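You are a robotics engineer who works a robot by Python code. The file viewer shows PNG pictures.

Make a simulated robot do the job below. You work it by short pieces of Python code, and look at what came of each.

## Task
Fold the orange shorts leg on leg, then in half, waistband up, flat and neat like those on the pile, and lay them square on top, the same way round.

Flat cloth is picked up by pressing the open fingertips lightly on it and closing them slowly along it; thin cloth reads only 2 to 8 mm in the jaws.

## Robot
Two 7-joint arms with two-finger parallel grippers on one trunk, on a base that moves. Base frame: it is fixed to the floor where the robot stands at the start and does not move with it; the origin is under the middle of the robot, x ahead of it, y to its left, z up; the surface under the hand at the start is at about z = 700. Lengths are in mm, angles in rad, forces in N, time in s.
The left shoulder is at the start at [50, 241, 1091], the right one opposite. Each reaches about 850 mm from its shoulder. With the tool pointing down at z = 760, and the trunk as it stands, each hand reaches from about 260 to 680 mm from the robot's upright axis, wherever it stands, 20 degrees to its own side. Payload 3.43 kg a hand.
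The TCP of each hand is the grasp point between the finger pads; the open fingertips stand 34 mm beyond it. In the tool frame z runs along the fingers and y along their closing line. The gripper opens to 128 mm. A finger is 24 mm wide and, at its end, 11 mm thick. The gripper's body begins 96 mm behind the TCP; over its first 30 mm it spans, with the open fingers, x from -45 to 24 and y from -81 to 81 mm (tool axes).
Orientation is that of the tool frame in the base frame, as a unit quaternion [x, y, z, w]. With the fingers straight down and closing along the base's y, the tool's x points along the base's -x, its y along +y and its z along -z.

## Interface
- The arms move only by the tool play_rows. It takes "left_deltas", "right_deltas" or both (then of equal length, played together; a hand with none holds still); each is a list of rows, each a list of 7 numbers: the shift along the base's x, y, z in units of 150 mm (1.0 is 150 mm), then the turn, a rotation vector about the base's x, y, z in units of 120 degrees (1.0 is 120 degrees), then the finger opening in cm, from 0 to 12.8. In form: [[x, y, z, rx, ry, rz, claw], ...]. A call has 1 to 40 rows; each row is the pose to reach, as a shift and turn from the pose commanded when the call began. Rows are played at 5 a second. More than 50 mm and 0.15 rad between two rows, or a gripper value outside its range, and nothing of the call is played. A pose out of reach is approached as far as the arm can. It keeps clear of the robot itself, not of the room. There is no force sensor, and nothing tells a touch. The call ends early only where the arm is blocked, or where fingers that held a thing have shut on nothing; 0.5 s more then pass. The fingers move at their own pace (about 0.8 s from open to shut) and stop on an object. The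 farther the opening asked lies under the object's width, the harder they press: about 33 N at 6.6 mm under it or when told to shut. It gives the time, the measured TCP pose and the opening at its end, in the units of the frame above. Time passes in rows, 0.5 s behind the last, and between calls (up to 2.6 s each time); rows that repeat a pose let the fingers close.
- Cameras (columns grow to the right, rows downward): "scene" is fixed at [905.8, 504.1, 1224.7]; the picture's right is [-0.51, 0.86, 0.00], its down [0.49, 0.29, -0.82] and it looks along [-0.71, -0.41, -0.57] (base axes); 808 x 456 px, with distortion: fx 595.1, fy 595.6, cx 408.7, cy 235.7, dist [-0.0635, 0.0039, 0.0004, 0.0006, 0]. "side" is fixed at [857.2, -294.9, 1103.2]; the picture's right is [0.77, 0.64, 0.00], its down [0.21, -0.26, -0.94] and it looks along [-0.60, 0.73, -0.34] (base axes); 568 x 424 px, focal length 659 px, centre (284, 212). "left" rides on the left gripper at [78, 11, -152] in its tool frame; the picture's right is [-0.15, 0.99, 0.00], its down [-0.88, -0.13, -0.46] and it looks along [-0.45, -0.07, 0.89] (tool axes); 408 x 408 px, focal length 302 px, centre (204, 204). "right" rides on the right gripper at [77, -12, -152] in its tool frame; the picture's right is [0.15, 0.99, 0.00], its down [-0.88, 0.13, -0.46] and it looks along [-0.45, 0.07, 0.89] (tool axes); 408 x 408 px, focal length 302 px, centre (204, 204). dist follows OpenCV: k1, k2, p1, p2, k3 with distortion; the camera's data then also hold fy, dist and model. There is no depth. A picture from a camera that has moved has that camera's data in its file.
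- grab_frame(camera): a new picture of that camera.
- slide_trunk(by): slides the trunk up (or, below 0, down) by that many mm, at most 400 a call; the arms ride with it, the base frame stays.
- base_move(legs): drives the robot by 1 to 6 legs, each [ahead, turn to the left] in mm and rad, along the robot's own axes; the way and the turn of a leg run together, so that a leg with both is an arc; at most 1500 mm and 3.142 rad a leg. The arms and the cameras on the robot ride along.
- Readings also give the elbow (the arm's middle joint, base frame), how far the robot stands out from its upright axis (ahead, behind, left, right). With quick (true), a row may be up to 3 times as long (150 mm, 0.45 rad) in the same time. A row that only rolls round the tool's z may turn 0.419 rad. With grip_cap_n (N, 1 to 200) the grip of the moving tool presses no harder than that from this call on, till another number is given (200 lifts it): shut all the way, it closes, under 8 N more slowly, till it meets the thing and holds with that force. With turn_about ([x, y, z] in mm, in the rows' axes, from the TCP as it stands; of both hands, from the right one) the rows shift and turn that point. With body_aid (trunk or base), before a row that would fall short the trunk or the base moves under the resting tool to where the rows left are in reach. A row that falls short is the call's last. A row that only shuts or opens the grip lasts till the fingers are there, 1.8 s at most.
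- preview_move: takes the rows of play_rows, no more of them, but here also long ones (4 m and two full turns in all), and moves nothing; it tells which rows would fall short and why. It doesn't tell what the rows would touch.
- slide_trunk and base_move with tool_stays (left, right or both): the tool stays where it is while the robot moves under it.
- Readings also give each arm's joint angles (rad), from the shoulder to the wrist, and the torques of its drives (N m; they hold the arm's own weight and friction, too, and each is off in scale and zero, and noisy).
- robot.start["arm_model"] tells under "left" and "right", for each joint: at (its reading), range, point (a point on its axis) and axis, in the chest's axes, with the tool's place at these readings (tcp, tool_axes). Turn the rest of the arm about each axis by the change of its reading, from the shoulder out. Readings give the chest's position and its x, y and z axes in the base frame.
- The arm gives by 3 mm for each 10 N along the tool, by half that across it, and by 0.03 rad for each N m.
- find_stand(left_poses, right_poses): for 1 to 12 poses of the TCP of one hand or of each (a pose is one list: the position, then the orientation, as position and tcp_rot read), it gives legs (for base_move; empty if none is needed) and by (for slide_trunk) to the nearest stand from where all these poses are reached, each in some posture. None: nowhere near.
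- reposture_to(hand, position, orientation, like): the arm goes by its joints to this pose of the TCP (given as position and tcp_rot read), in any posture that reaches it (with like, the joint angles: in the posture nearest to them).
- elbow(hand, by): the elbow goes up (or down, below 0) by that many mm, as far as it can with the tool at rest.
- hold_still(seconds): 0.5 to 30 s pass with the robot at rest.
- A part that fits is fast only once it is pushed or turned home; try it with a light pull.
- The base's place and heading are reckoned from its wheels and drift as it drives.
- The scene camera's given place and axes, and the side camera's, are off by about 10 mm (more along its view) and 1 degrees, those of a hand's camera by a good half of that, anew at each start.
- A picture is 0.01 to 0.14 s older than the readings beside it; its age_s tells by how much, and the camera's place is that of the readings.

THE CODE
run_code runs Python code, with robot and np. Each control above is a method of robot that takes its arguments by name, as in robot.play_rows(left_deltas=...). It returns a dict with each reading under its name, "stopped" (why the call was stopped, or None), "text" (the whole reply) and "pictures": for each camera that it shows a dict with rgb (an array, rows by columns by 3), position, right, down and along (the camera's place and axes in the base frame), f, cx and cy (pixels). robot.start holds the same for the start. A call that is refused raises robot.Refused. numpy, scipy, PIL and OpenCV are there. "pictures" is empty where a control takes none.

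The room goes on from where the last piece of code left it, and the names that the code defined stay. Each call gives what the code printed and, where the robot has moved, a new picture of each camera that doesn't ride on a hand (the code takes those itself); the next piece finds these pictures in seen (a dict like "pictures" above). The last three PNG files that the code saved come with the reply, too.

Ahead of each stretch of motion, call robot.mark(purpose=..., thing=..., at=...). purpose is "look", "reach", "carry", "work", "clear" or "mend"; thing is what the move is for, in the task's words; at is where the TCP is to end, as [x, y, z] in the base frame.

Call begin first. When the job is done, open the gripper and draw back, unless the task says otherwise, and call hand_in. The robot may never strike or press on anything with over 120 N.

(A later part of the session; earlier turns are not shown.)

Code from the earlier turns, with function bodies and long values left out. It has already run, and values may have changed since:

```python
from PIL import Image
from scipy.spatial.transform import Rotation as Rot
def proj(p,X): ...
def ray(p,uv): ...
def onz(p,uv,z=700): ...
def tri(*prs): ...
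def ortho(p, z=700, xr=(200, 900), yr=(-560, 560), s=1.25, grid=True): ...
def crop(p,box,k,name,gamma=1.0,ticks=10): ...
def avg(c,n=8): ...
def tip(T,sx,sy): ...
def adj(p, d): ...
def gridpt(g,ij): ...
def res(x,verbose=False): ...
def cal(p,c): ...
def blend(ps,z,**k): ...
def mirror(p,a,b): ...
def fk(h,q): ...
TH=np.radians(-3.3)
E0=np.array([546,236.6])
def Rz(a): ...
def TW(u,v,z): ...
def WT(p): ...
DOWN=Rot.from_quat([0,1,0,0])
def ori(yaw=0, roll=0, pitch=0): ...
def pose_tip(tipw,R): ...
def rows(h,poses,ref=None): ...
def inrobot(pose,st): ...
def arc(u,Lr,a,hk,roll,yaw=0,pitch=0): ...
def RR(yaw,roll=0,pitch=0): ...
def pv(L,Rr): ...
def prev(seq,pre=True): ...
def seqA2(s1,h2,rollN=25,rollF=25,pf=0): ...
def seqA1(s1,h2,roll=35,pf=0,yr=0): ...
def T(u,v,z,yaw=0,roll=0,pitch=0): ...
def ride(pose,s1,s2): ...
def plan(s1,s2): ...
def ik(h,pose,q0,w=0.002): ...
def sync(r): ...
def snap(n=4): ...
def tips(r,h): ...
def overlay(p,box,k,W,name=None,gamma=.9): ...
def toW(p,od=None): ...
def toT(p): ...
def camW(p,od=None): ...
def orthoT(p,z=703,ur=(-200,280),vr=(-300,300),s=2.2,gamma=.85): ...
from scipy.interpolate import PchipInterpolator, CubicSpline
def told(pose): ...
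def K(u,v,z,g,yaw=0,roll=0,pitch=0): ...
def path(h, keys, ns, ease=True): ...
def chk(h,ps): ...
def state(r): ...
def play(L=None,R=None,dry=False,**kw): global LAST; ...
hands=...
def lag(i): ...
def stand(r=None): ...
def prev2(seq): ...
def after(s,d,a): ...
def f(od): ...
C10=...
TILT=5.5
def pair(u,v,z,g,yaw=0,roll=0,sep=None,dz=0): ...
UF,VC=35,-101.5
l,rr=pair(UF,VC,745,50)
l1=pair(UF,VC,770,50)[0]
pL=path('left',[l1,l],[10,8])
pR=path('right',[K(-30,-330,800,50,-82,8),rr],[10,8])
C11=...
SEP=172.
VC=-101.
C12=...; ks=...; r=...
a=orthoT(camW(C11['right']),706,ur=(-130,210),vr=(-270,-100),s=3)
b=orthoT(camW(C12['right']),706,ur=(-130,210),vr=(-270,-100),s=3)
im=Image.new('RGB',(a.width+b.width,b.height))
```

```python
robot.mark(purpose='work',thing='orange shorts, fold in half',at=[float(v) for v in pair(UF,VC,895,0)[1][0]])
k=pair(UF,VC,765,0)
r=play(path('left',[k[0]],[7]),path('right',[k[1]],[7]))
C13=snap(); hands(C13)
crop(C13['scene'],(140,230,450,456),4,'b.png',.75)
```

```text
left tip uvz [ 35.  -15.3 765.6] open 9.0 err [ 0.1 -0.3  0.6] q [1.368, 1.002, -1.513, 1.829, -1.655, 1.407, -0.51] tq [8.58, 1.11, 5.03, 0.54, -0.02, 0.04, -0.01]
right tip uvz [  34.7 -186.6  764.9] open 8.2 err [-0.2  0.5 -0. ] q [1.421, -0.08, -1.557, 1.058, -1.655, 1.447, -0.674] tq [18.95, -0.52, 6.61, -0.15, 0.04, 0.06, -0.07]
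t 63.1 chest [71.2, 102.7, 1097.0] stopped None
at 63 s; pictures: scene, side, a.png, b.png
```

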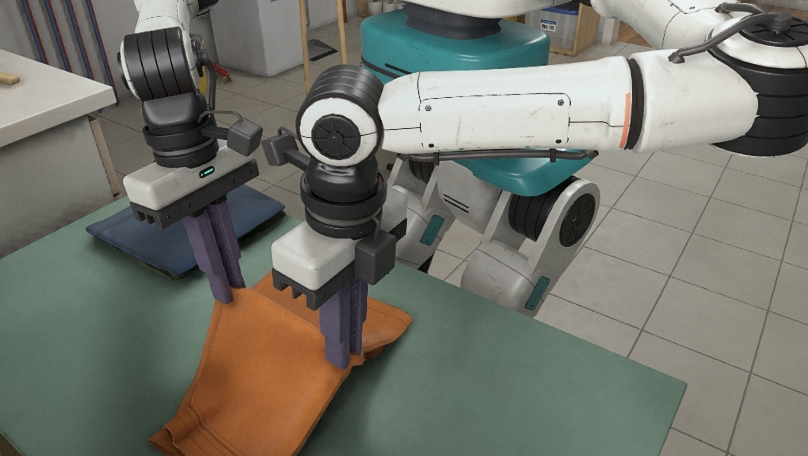

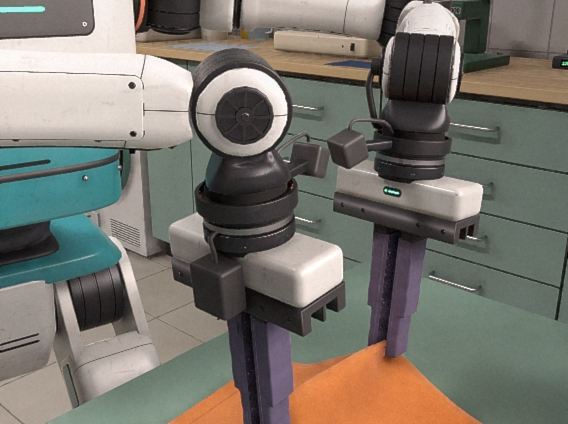

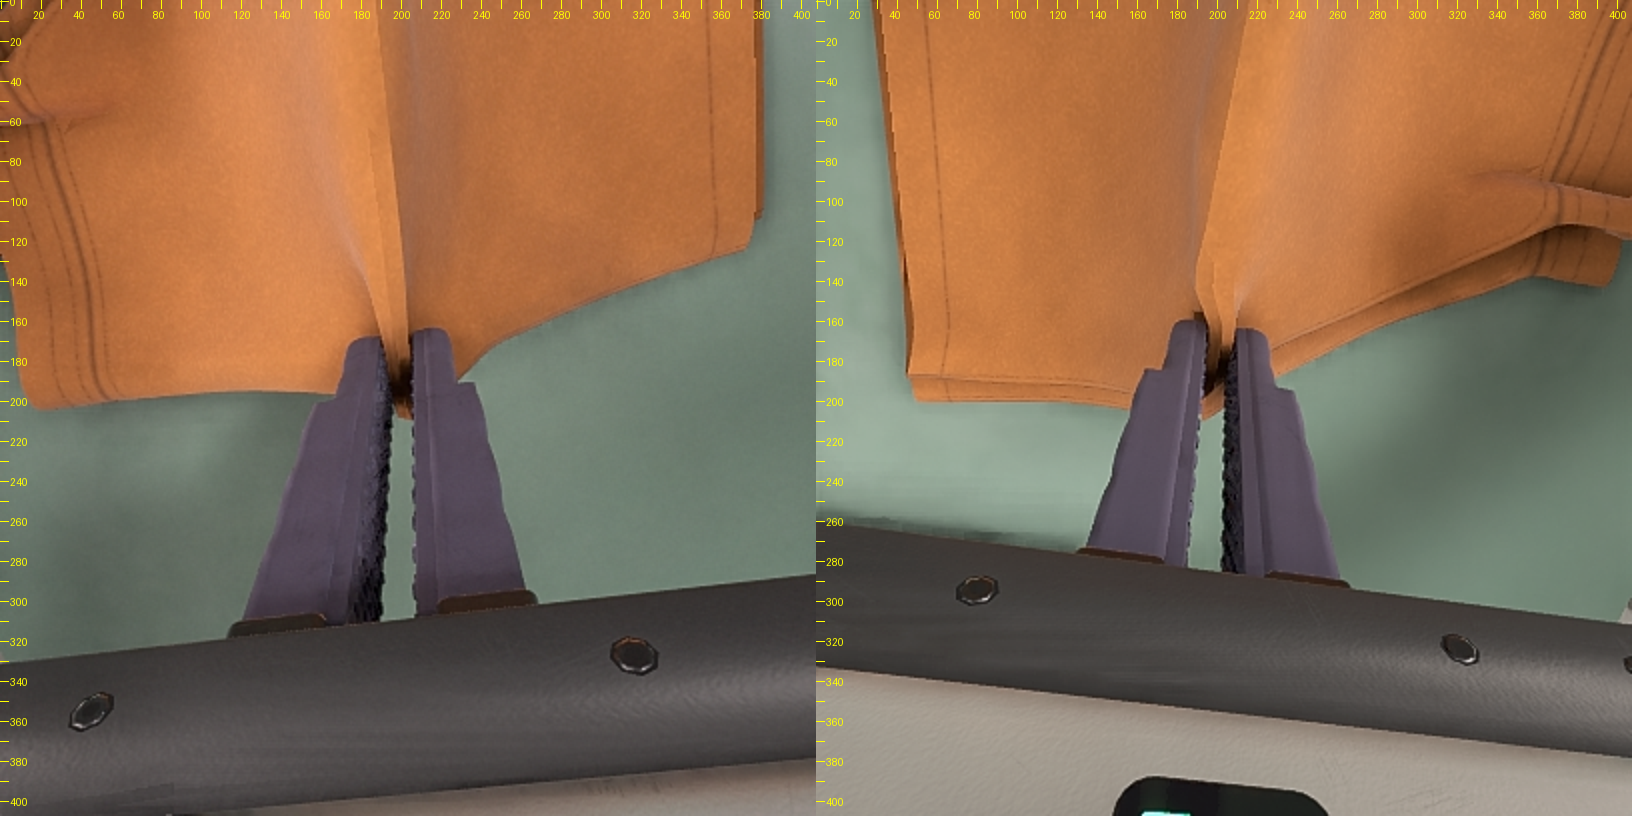

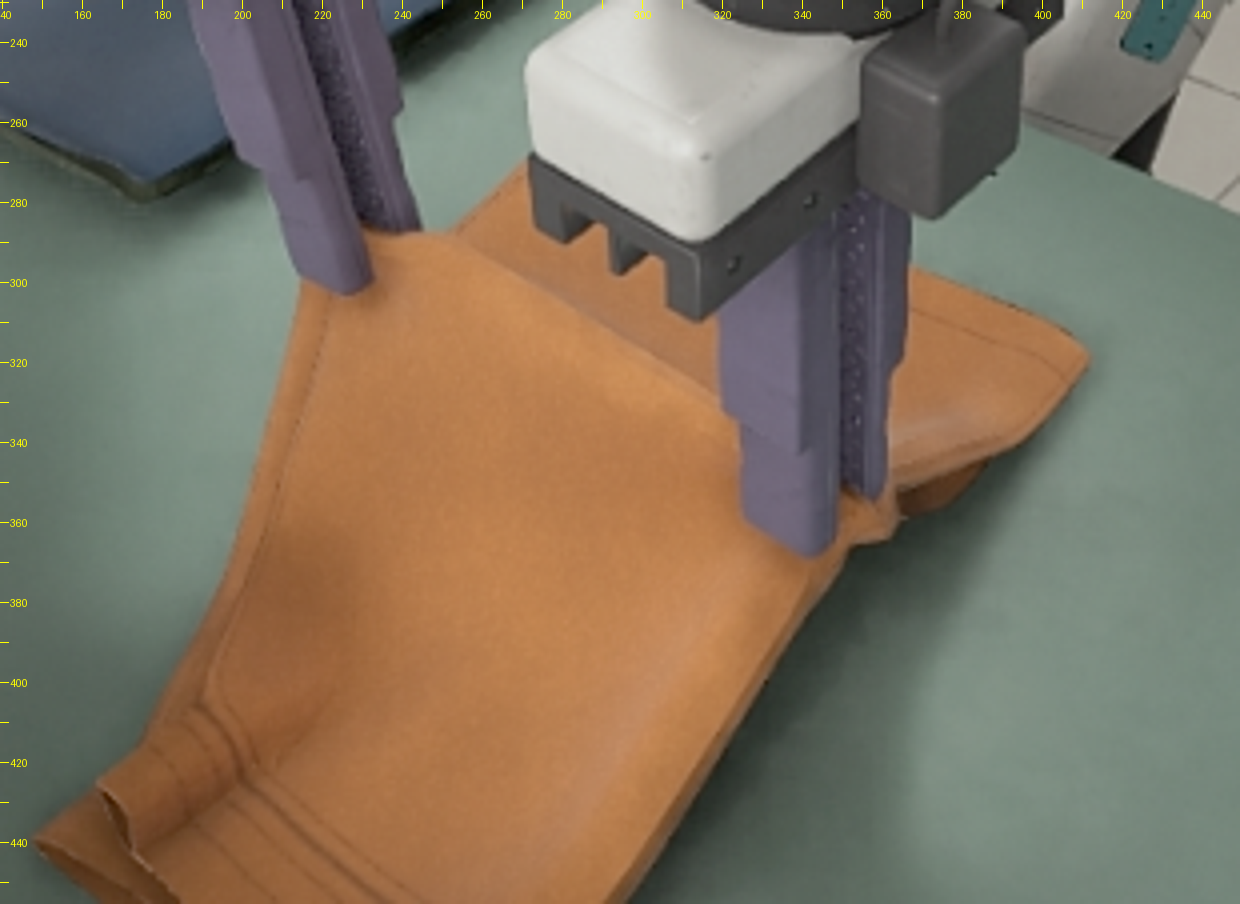

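```python
UC=-78
def pp(keys,ns):
    ks=[pair(*k) for k in keys]
    # interpolate in the pair's own parameters, so the spacing of the hands stays fixed
    Y=np.array([PAIR]+[list(k) for k in keys],float); t=np.r_[0,np.cumsum(ns)].astype(float)
    y=PchipInterpolator(np.r_[-1,t,t[-1]+1],np.r_[Y[:1],Y,Y[-1:]])(np.arange(1,int(t[-1])+1))
    o=[pair(*a) for a in y]; return [a[0] for a in o],[a[1] for a in o]
PAIR=[UF,VC,765,0,0,0]
carry=[(UF,VC-10,880,0,0,0),(5,-200,930,0,-22,-4),(-55,-380,930,0,-68,-20),(UC,-545,915,0,-90,-36)]
lay=[(UC,-540,870,0,-90,-38),(UC,-475,828,0,-90,-42),(UC,-410,780,0,-90,-45),(UC,-347,742,0,-90,-47),(UC,-305,750,24,-90,-40),(UC,-300,800,40,-90,-25)]
L,Rr=pp(carry,[7,6,9,9]); print(chk('left',L),chk('right',Rr)); play(L,Rr,dry=True)
ks=[pair(*k) for k in carry+lay]; print(pv([k[0] for k in ks],[k[1] for k in ks]))
```

```text
(np.float64(28.1), 0.107) (np.float64(23.6), 0.107)
PREVIEW left hand would fall short: row 30, 31 (row 30: the arm would meet the robot's body; short by 6.0 mm and 0.017 rad; no clear posture reaches the last pose from here; it does with the base 100.0 mm ahead and 0.0 to the left and the trunk moved by -150.0; with body_aid the robot looks for a place from which the rows are in reach) [(np.float64(28.1), 0.107), (np.float64(23.6), 0.107)]
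left hand would fall short: row 4 (row 4: the arm would meet the robot's body; short by 9.0 mm and 0.017 rad; no clear posture reaches the last pose from here; it does with the base 100.0 mm ahead and 0.0 to the left; it does with the tool turned by [-0.035, -0.471, 0.227] rad about the base axes; with body_aid the robot looks for a place from which the rows are in reach)
at 63 s; pictures: scene, side
```

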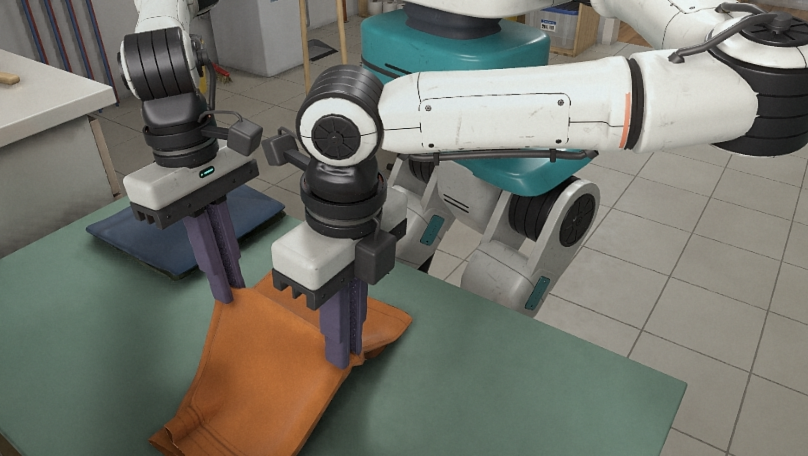

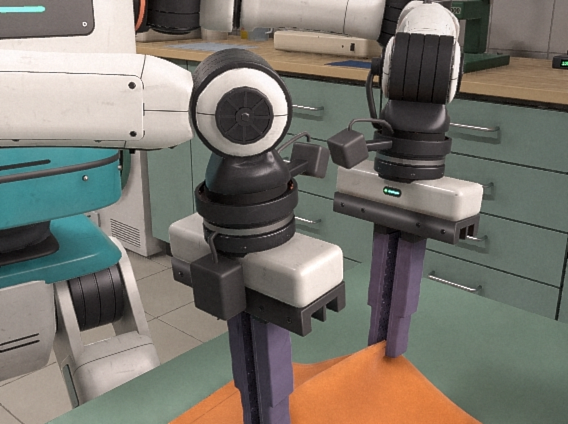

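```python
carry=[(UF,VC-10,880,0,0,0),(5,-200,930,0,-22,-5),(-55,-380,930,0,-68,-24),(UC,-535,918,0,-90,-41)]
L,Rr=pp(carry,[7,6,9,10]); print(chk('left',L),chk('right',Rr))
robot.mark(purpose='carry',thing='orange shorts, folded in half, to the pile',at=[float(v) for v in pair(UC,-347,742,0,-90,-47)[1][0]])
r=play(L,Rr)
if r:
    PAIR=list(carry[-1])
    C14=snap(); hands(C14)
    crop(C14['scene'],(0,0,330,300),4,'b.png',.75)
```

```text
(np.float64(27.2), 0.11) (np.float64(23.6), 0.11)
left tip uvz [   7.7 -535.   917.5] open 8.6 err [-0.3  0.  -0.4] q [1.478, -0.202, -1.264, 0.82, -1.503, 1.114, -2.014] tq [11.44, -0.34, 4.27, 1.67, 0.16, -0.67, 0.03]
right tip uvz [-163.6 -534.6  917.6] open 7.8 err [ 0.4  0.2 -0.2] q [2.178, 0.599, -2.096, 2.293, -1.573, 1.799, 1.255] tq [12.68, -0.91, 5.47, -2.44, 0.04, 0.8, -0.02]
t 70.0 chest [71.4, 102.7, 1096.1] stopped None
at 70 s; pictures: scene, side, a.png, b.png
```

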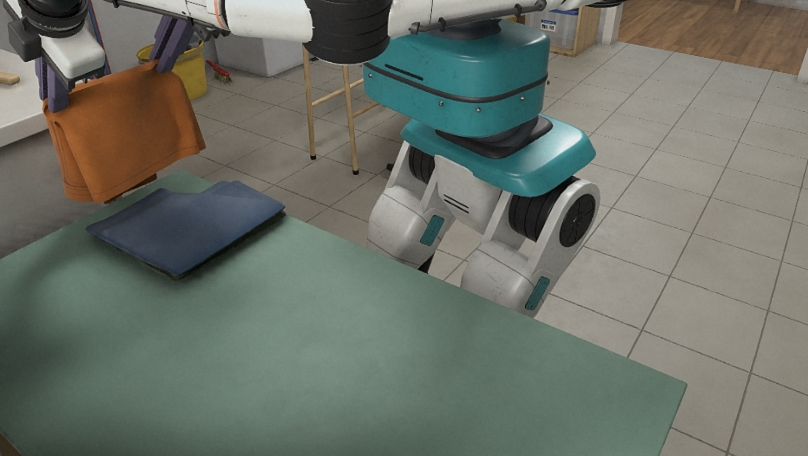

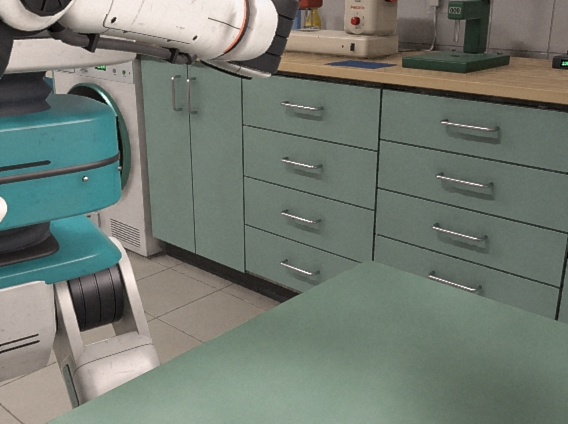

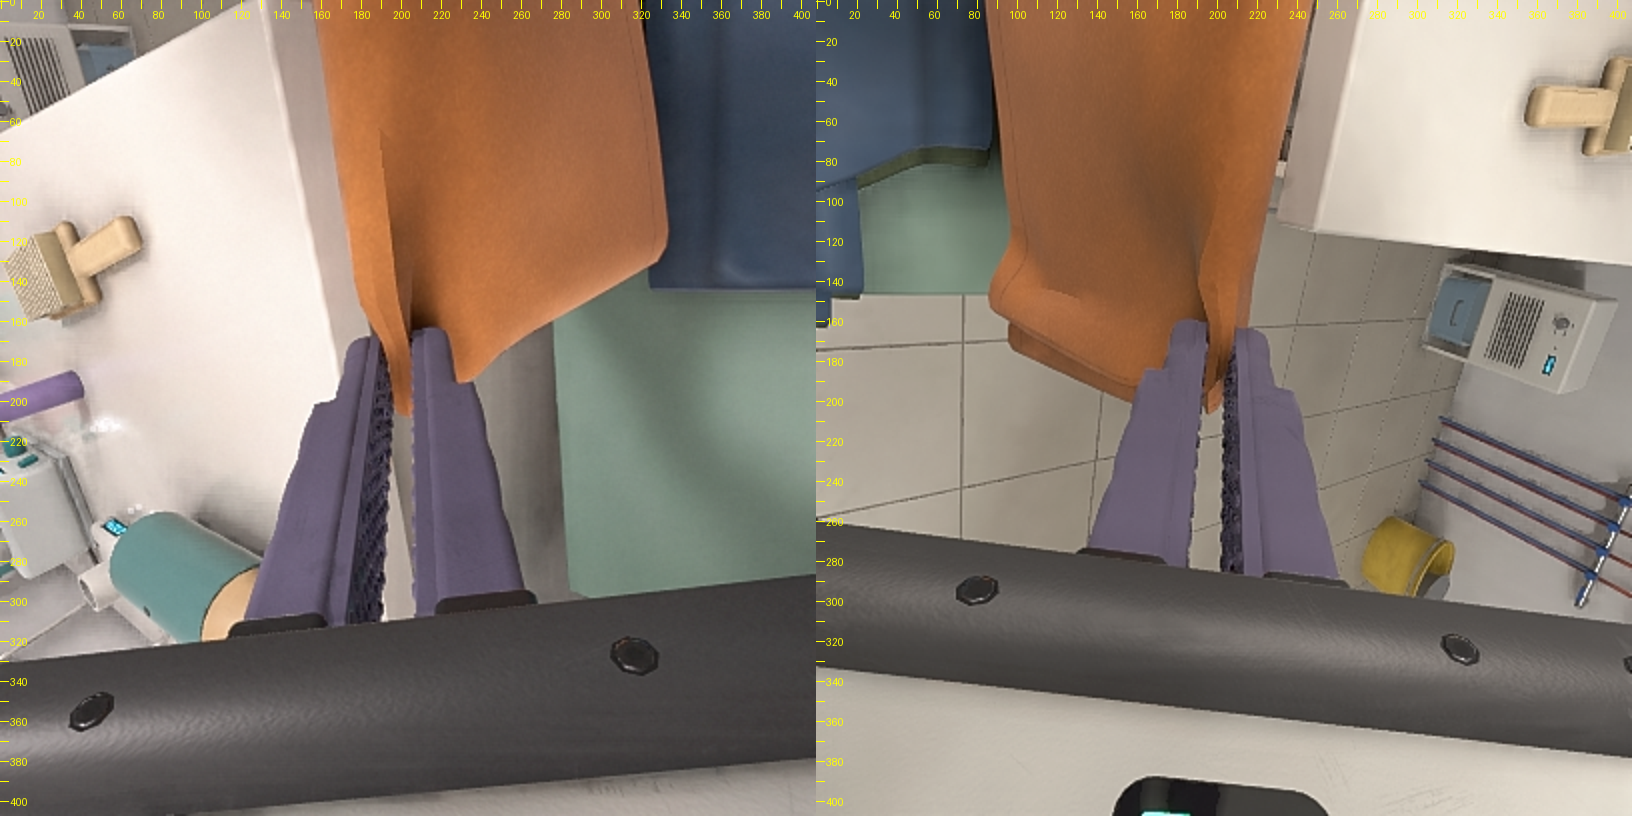

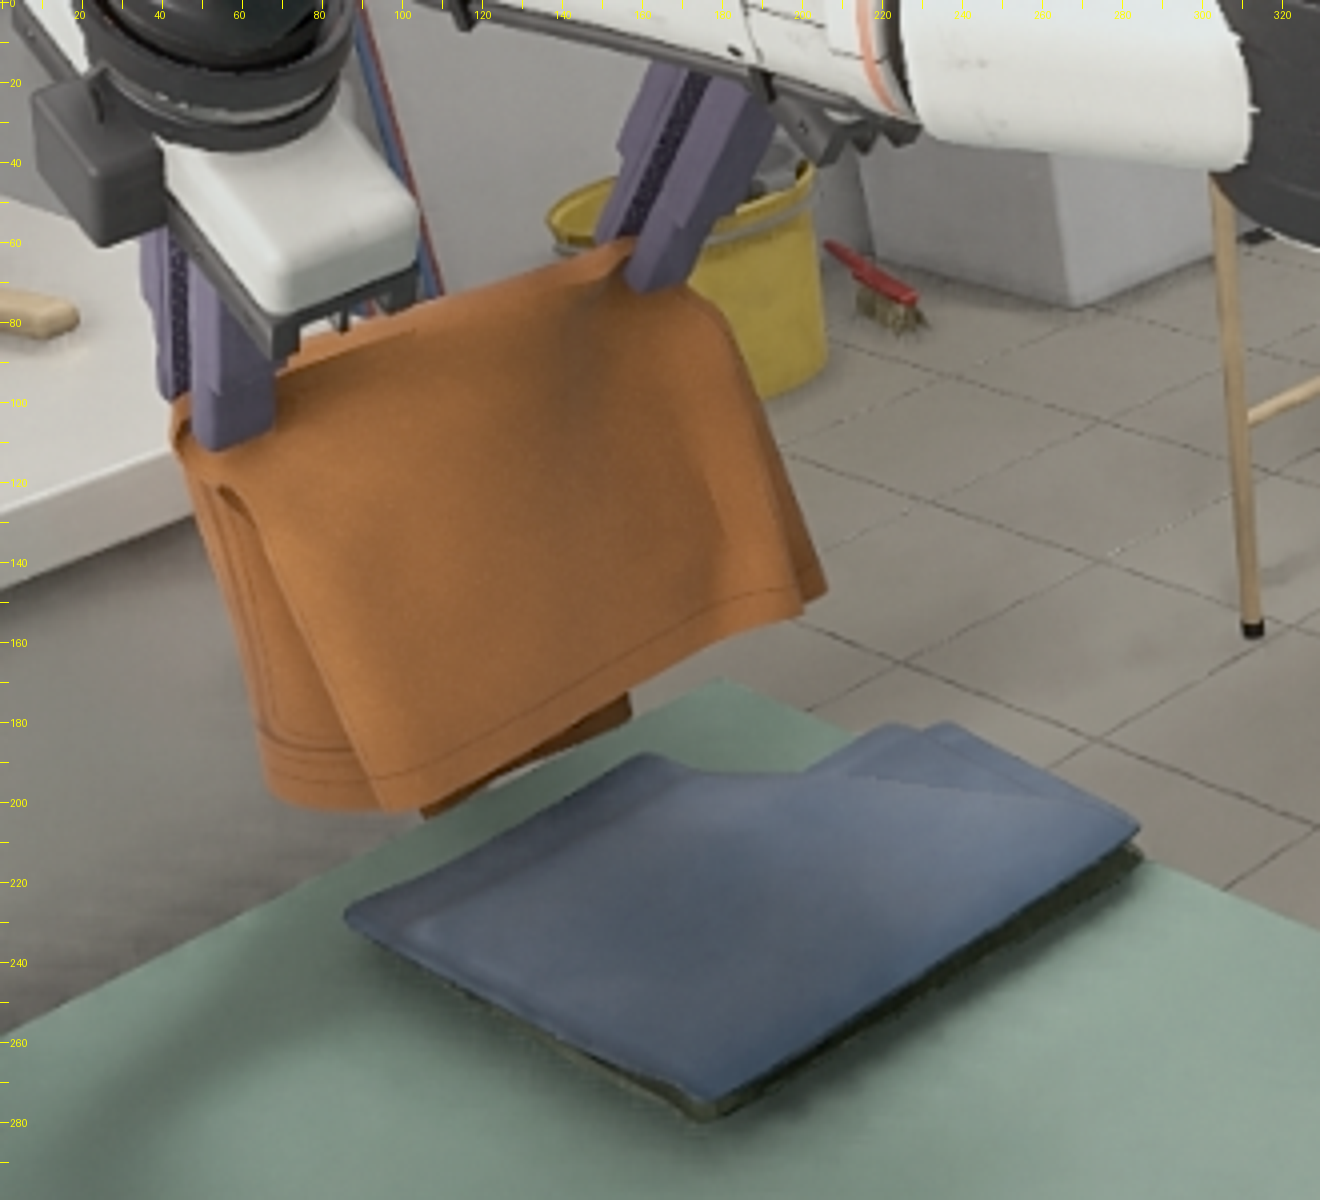

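```python
for n,a,c,b in[('inner hem',(96,201.5),'left',(327,130)),('outer hem top',(200,152.5),'right',(87,152)),('outer hem low',(206,147.5),'right',(97,174))]:
    X,e=tri((C14['scene'],a),(camW(C14[c]),b)); print(n,np.r_[WT(X),X[2]].round(1),e)
def onu(p,uv,u):
    o,d=ray(p,uv); n=np.array([np.cos(TH),np.sin(TH),0]); t=(u-(o-np.r_[E0,0])@n)/(d@n); X=o+t*d; return np.r_[WT(X),X[2]].round(1)
print('waist centre',onu(C14['scene'],(69,199),24),'waist side',onu(C14['scene'],(157,179),-125))
print('fold end',onu(C14['scene'],(42,105),25))
```

```text
inner hem [   5.8 -511.9  765.5] [0.8, 0.8]
outer hem top [-190.6 -521.8  757.9] [1.4, 1.4]
outer hem low [-216.  -536.2  752.9] [0.1, 0.1]
waist centre [  24.  -558.7  763.5] waist side [-125.  -561.8  725.5]
fold end [  25.  -529.7  919.9]
at 70 s; pictures: none, as the robot has not moved
```

```python
lay=[(UC,-553,878,0,-90,-47),(UC,-492,863,0,-90,-47),(UC,-440,828,0,-90,-47),(UC,-390,778,0,-90,-47),(UC,-342,744,0,-90,-47)]
L,Rr=pp(lay,[6,6,5,5,7]); print(chk('left',L),chk('right',Rr))
robot.mark(purpose='carry',thing='orange shorts, lay on the pile',at=[float(v) for v in pair(*lay[-1])[1][0]])
r=play(L,Rr)
if r:
    PAIR=list(lay[-1])
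    C15=snap(); hands(C15)
    crop(C15['scene'],(50,130,330,300),5,'b.png',.7)
```

```text
(np.float64(15.3), 0.025) (np.float64(15.3), 0.025)
left tip uvz [   8.1 -342.1  743.5] open 8.6 err [ 0.2 -0.2 -0.4] q [1.021, 0.476, -1.312, 1.485, -1.541, 0.831, -2.208] tq [10.0, 0.13, 4.72, 2.17, 0.01, -0.52, 0.12]
right tip uvz [-164.2 -342.2  744.2] open 7.8 err [-0.1 -0.2  0.2] q [1.628, -0.246, -2.175, 1.752, -1.581, 1.777, 1.712] tq [13.26, 0.42, 5.6, 0.08, 0.49, 0.54, -0.01]
t 76.5 chest [71.2, 102.6, 1096.5] stopped None
at 76 s; pictures: scene, side, a.png, b.png
```

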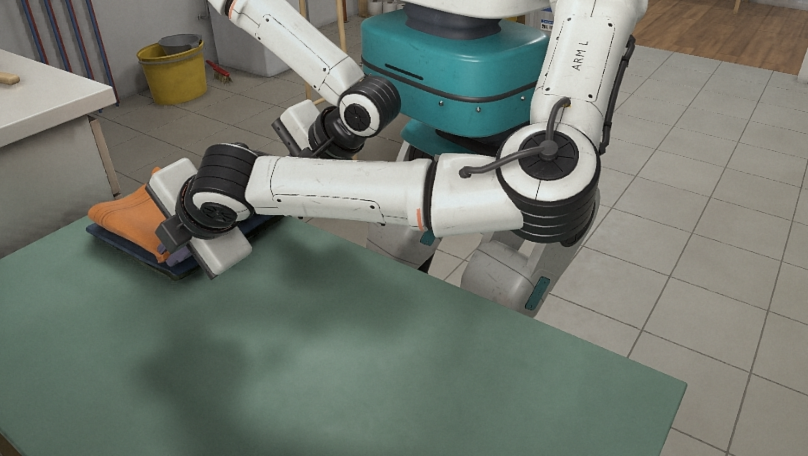

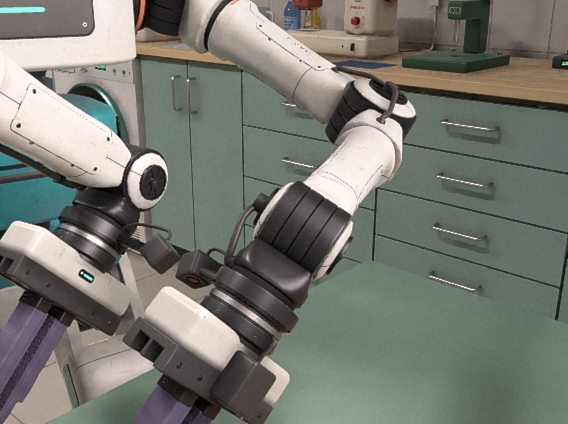

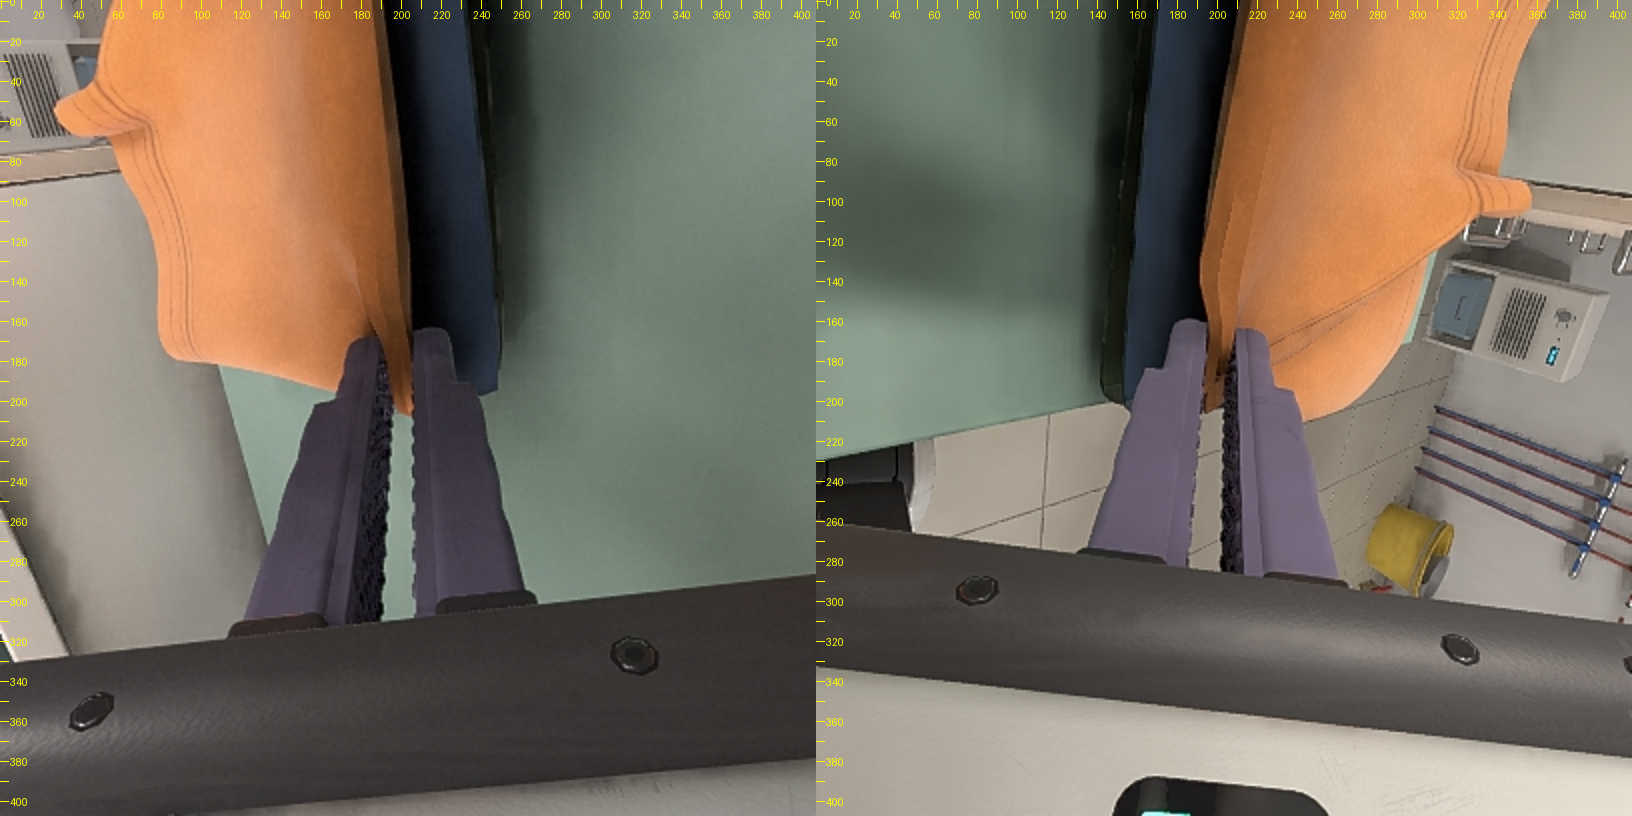

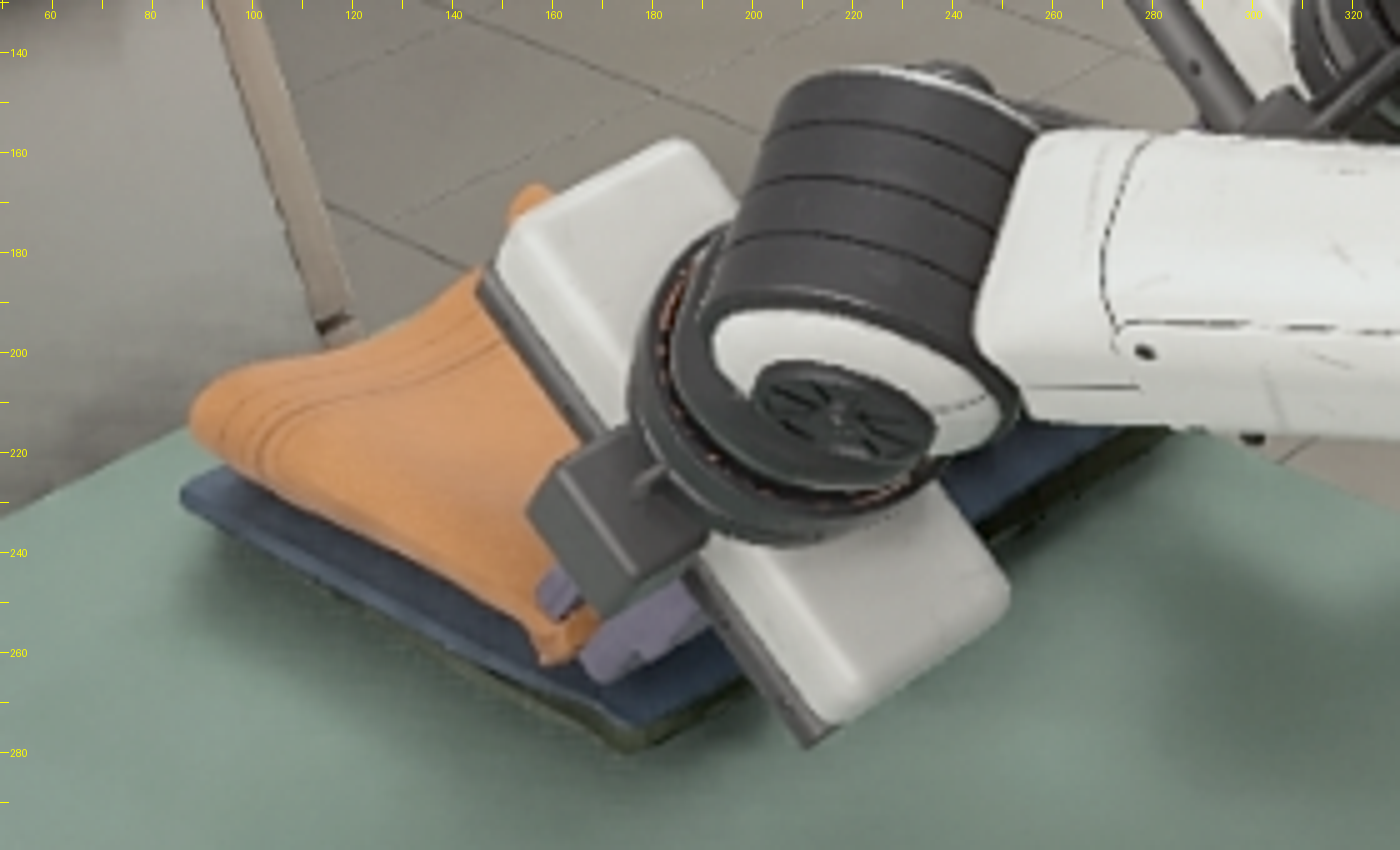

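```python
def tt(C,n,**k):
    X,e=tri(*[((camW(C[c]) if c in('left','right') else C[c]),uv) for c,uv in k.items()]); print(n,np.r_[WT(X),X[2]].round(1),e)
tt(C15,'waist centre',scene=(88,212),left=(82,176))
tt(C15,'wb seam centre',scene=(102,223),left=(96,179))
tt(C15,'standing corner',scene=(156,166.5),left=(28,55),right=(357,97))
tt(C15,'kink at seam',left=(74,62),right=(321,86))
tt(C15,'fold end far',scene=(158,262),left=(203,207))
tt(C15,'pile corner far',scene=(175,274.5),left=(247,195))
a=crop(C15['left'],(10,0,270,230),3,None,1.2); b=crop(C15['right'],(130,0,390,230),3,None,1.2)
im=Image.new('RGB',(a.width*2,a.height)); im.paste(a,(0,0)); im.paste(b,(a.width,0)); im.save('a.png')
```

```text
waist centre [  20.3 -516.5  757.5] [3.4, 3.4]
wb seam centre [  20.6 -481.9  753.9] [5.8, 5.8]
standing corner [ -95.  -500.1  780.2] [1.0, 1.8, 1.3]
kink at seam [ -88.7 -506.8  740.6] [1.4, 1.4]
fold end far [  27.2 -344.7  740.9] [1.4, 1.4]
pile corner far [  20.8 -321.   724.1] [0.7, 0.7]
at 76 s; pictures: a.png
```

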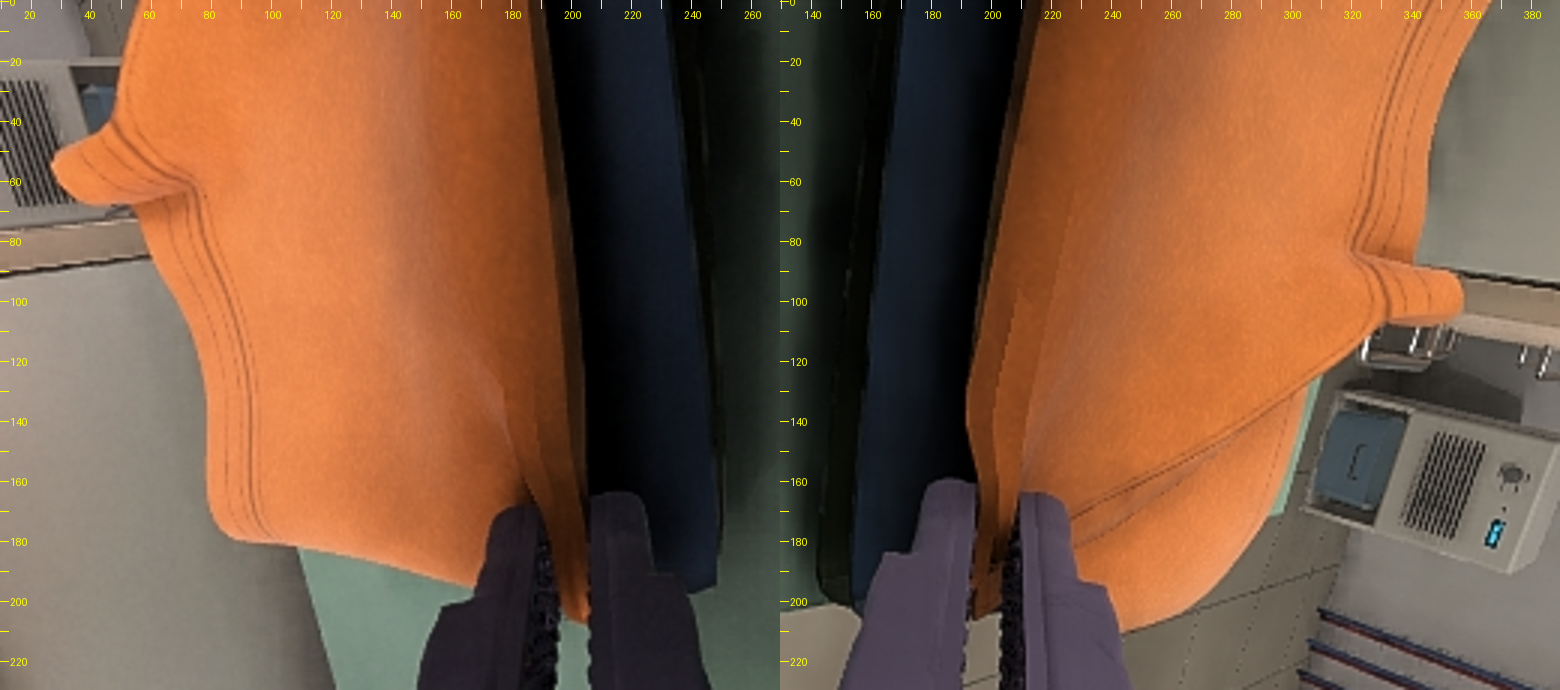

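```python
L,Rr=pp([(UC,-334,740.5,0,-90,-47)],[3])
r=play(L,Rr); PAIR=[UC,-334,740.5,0,-90,-47]
robot.mark(purpose='clear',thing='orange shorts on the pile',at=[float(v) for v in pair(UC,-298,790,36,-90,-27)[1][0]])
c,s_=np.cos(np.radians(47)),np.sin(np.radians(47))
op=[(UC,-334-c*d,740.5+s_*d,g,-90,-47) for d,g in[(0,16),(2,26),(6,32),(10,32),(11.5,32)]]
ks=[pair(*k) for k in op]; PAIR=list(op[-1])
out=[(UC,-318,750,32,-90,-44),(UC,-302,758,32,-90,-39),(UC,-300,795,32,-90,-26)]
L,Rr=pp(out,[4,3,4]); L=[k[0] for k in ks]+L; Rr=[k[1] for k in ks]+Rr
print(chk('left',L),chk('right',Rr))
r=play(L,Rr)
if r:
    PAIR=list(out[-1])
    C16=snap(); hands(C16)
    crop(C16['scene'],(50,130,330,300),5,'b.png',.7)
```

```text
left tip uvz [   7.3 -334.8  741.2] open 8.6 err [-0.7 -0.7  0.6] q [1.009, 0.499, -1.309, 1.503, -1.536, 0.824, -2.222] tq [9.51, 1.38, 4.08, 1.86, -0.09, -0.07, 0.15]
right tip uvz [-164.1 -335.   741.4] open 7.8 err [-0.2 -0.9  0.7] q [1.614, -0.271, -2.176, 1.723, -1.578, 1.782, 1.71] tq [11.52, -0.32, 6.74, -0.89, 0.26, 0.0, -0.06]
t 77.4 chest [71.0, 102.6, 1096.5] stopped None
(np.float64(14.0), 0.076) (np.float64(14.0), 0.076)
left tip uvz [   7.9 -300.4  795.1] open 32.2 err [-0.2 -0.5  0.2] q [1.307, 0.422, -1.391, 1.536, -1.599, 1.222, -1.878] tq [10.46, -0.86, 5.01, 1.41, 0.09, -0.28, 0.04]
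right tip uvz [-164.6 -299.9  795. ] open 31.8 err [-0.5  0.   0.1] q [1.761, 0.002, -1.909, 1.988, -1.557, 1.646, 1.695] tq [13.89, 1.04, 6.15, -1.5, 0.11, 0.55, 0.01]
t 81.5 chest [71.2, 102.7, 1096.5] stopped None
at 82 s; pictures: scene, side, a.png, b.png
```

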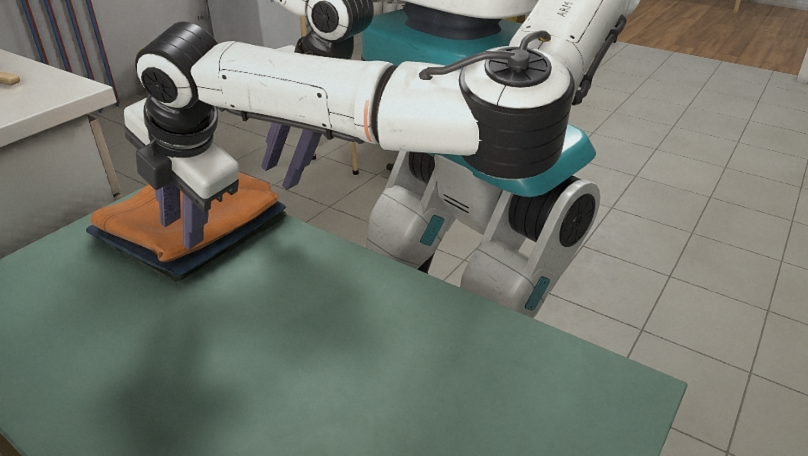

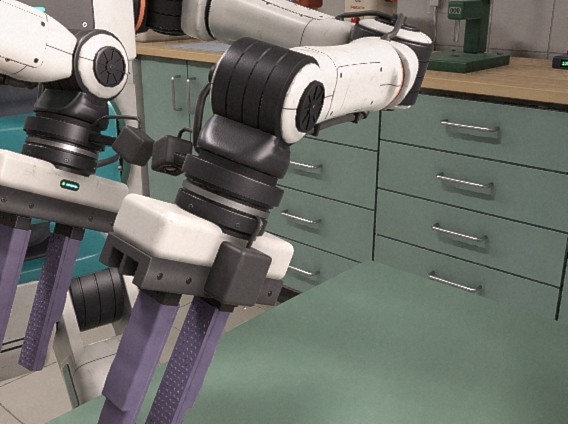

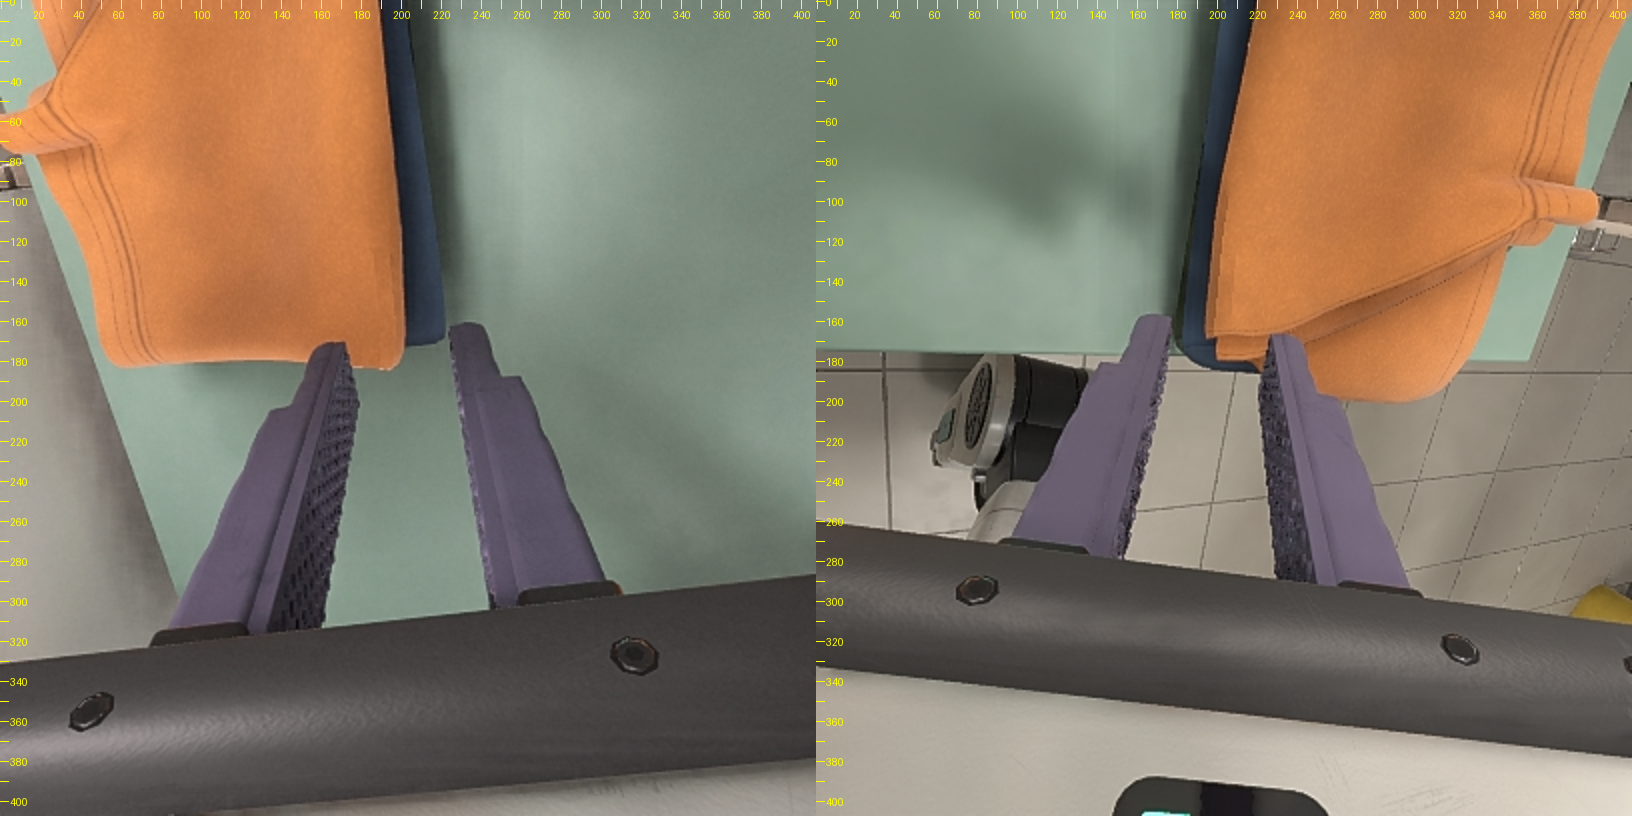

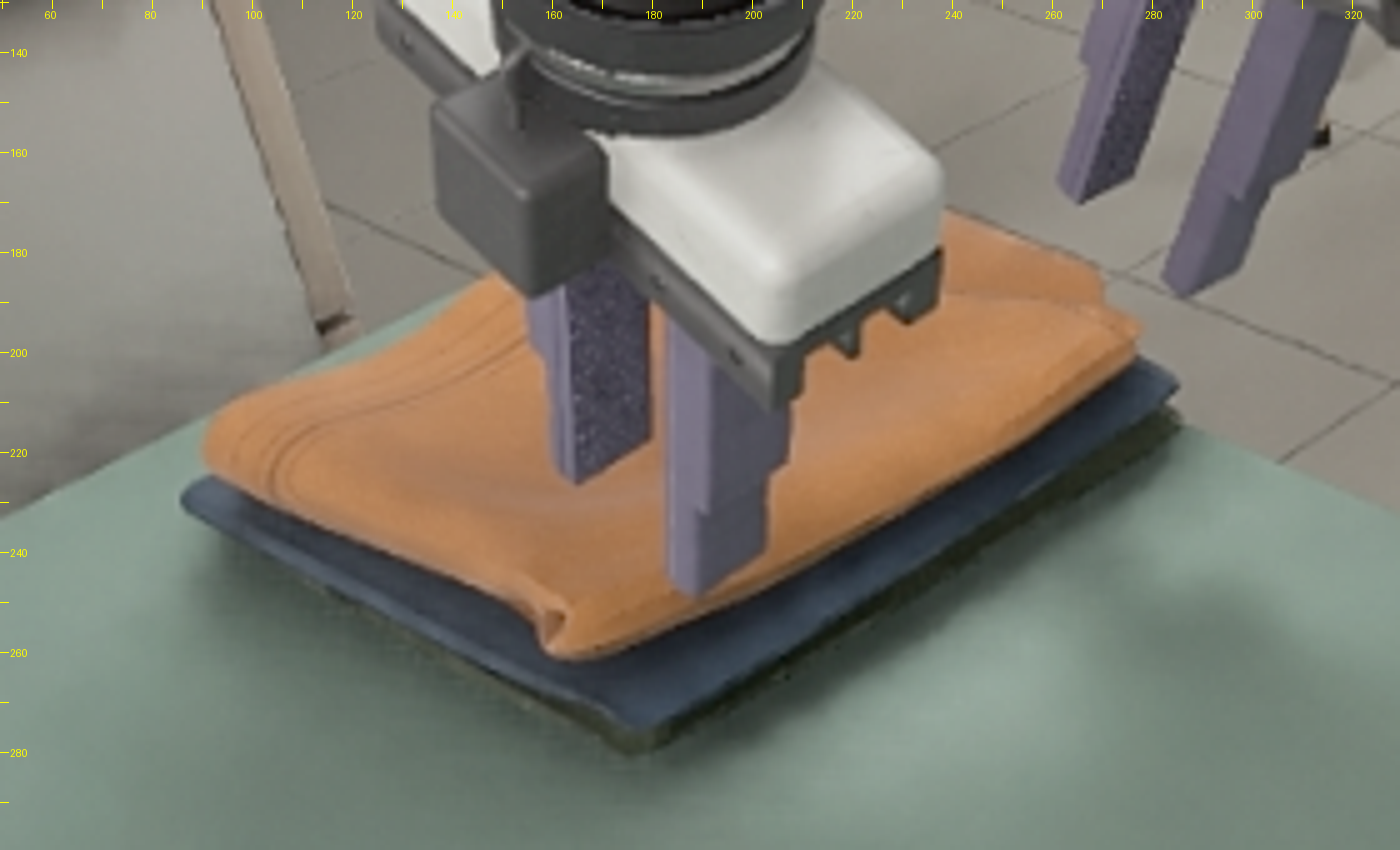

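```python
tt(C16,'fold far corner',scene=(163,260),left=(198,182))
tt(C16,'fold near corner top',scene=(276,197),right=(194,165))
tt(C16,'fold near corner low',scene=(278,194.5),right=(200,178))
tt(C16,'kink',left=(47,68),right=(351,89))
tt(C16,'wb seam centre',scene=(106,230),left=(80,181))
tt(C16,'wb end centre',scene=(91,222),left=(57,181))
tt(C16,'wb side notch',left=(27,50),right=(358,110))
print('standing', tri((camW(C16['right']),(391,103)),(camW(C15['left']),(28,55)))[0])
ims=[orthoT(camW(C16['left']),742,ur=(-240,60),vr=(-580,-290),s=1.8),orthoT(camW(C16['right']),742,ur=(-240,60),vr=(-580,-290),s=1.8),orthoT(C16['scene'],742,ur=(-240,60),vr=(-580,-290),s=1.8)]
im=Image.new('RGB',(ims[0].width*3,ims[0].height)); [im.paste(a,(i*a.width,0)) for i,a in enumerate(ims)]; im.save('o1.png')
crop(C16['right'],(170,40,408,220),6,'a.png',1.2)
```

```text
fold far corner [  25.4 -331.4  747. ] [0.7, 0.7]
fold near corner top [-169.7 -318.4  749. ] [0.2, 0.2]
fold near corner low [-183.4 -329.4  742.9] [0.0, 0.0]
kink [ -87.3 -479.   744.8] [2.3, 2.3]
wb seam centre [  24.5 -474.2  743.6] [4.1, 4.1]
wb end centre [  25.  -512.3  743.8] [3.9, 3.9]
wb side notch [-105.4 -493.7  748.9] [2.6, 2.6]
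standing [ 422.38477471 -256.18395626  779.59030118]
at 82 s; pictures: o1.png, a.png
```

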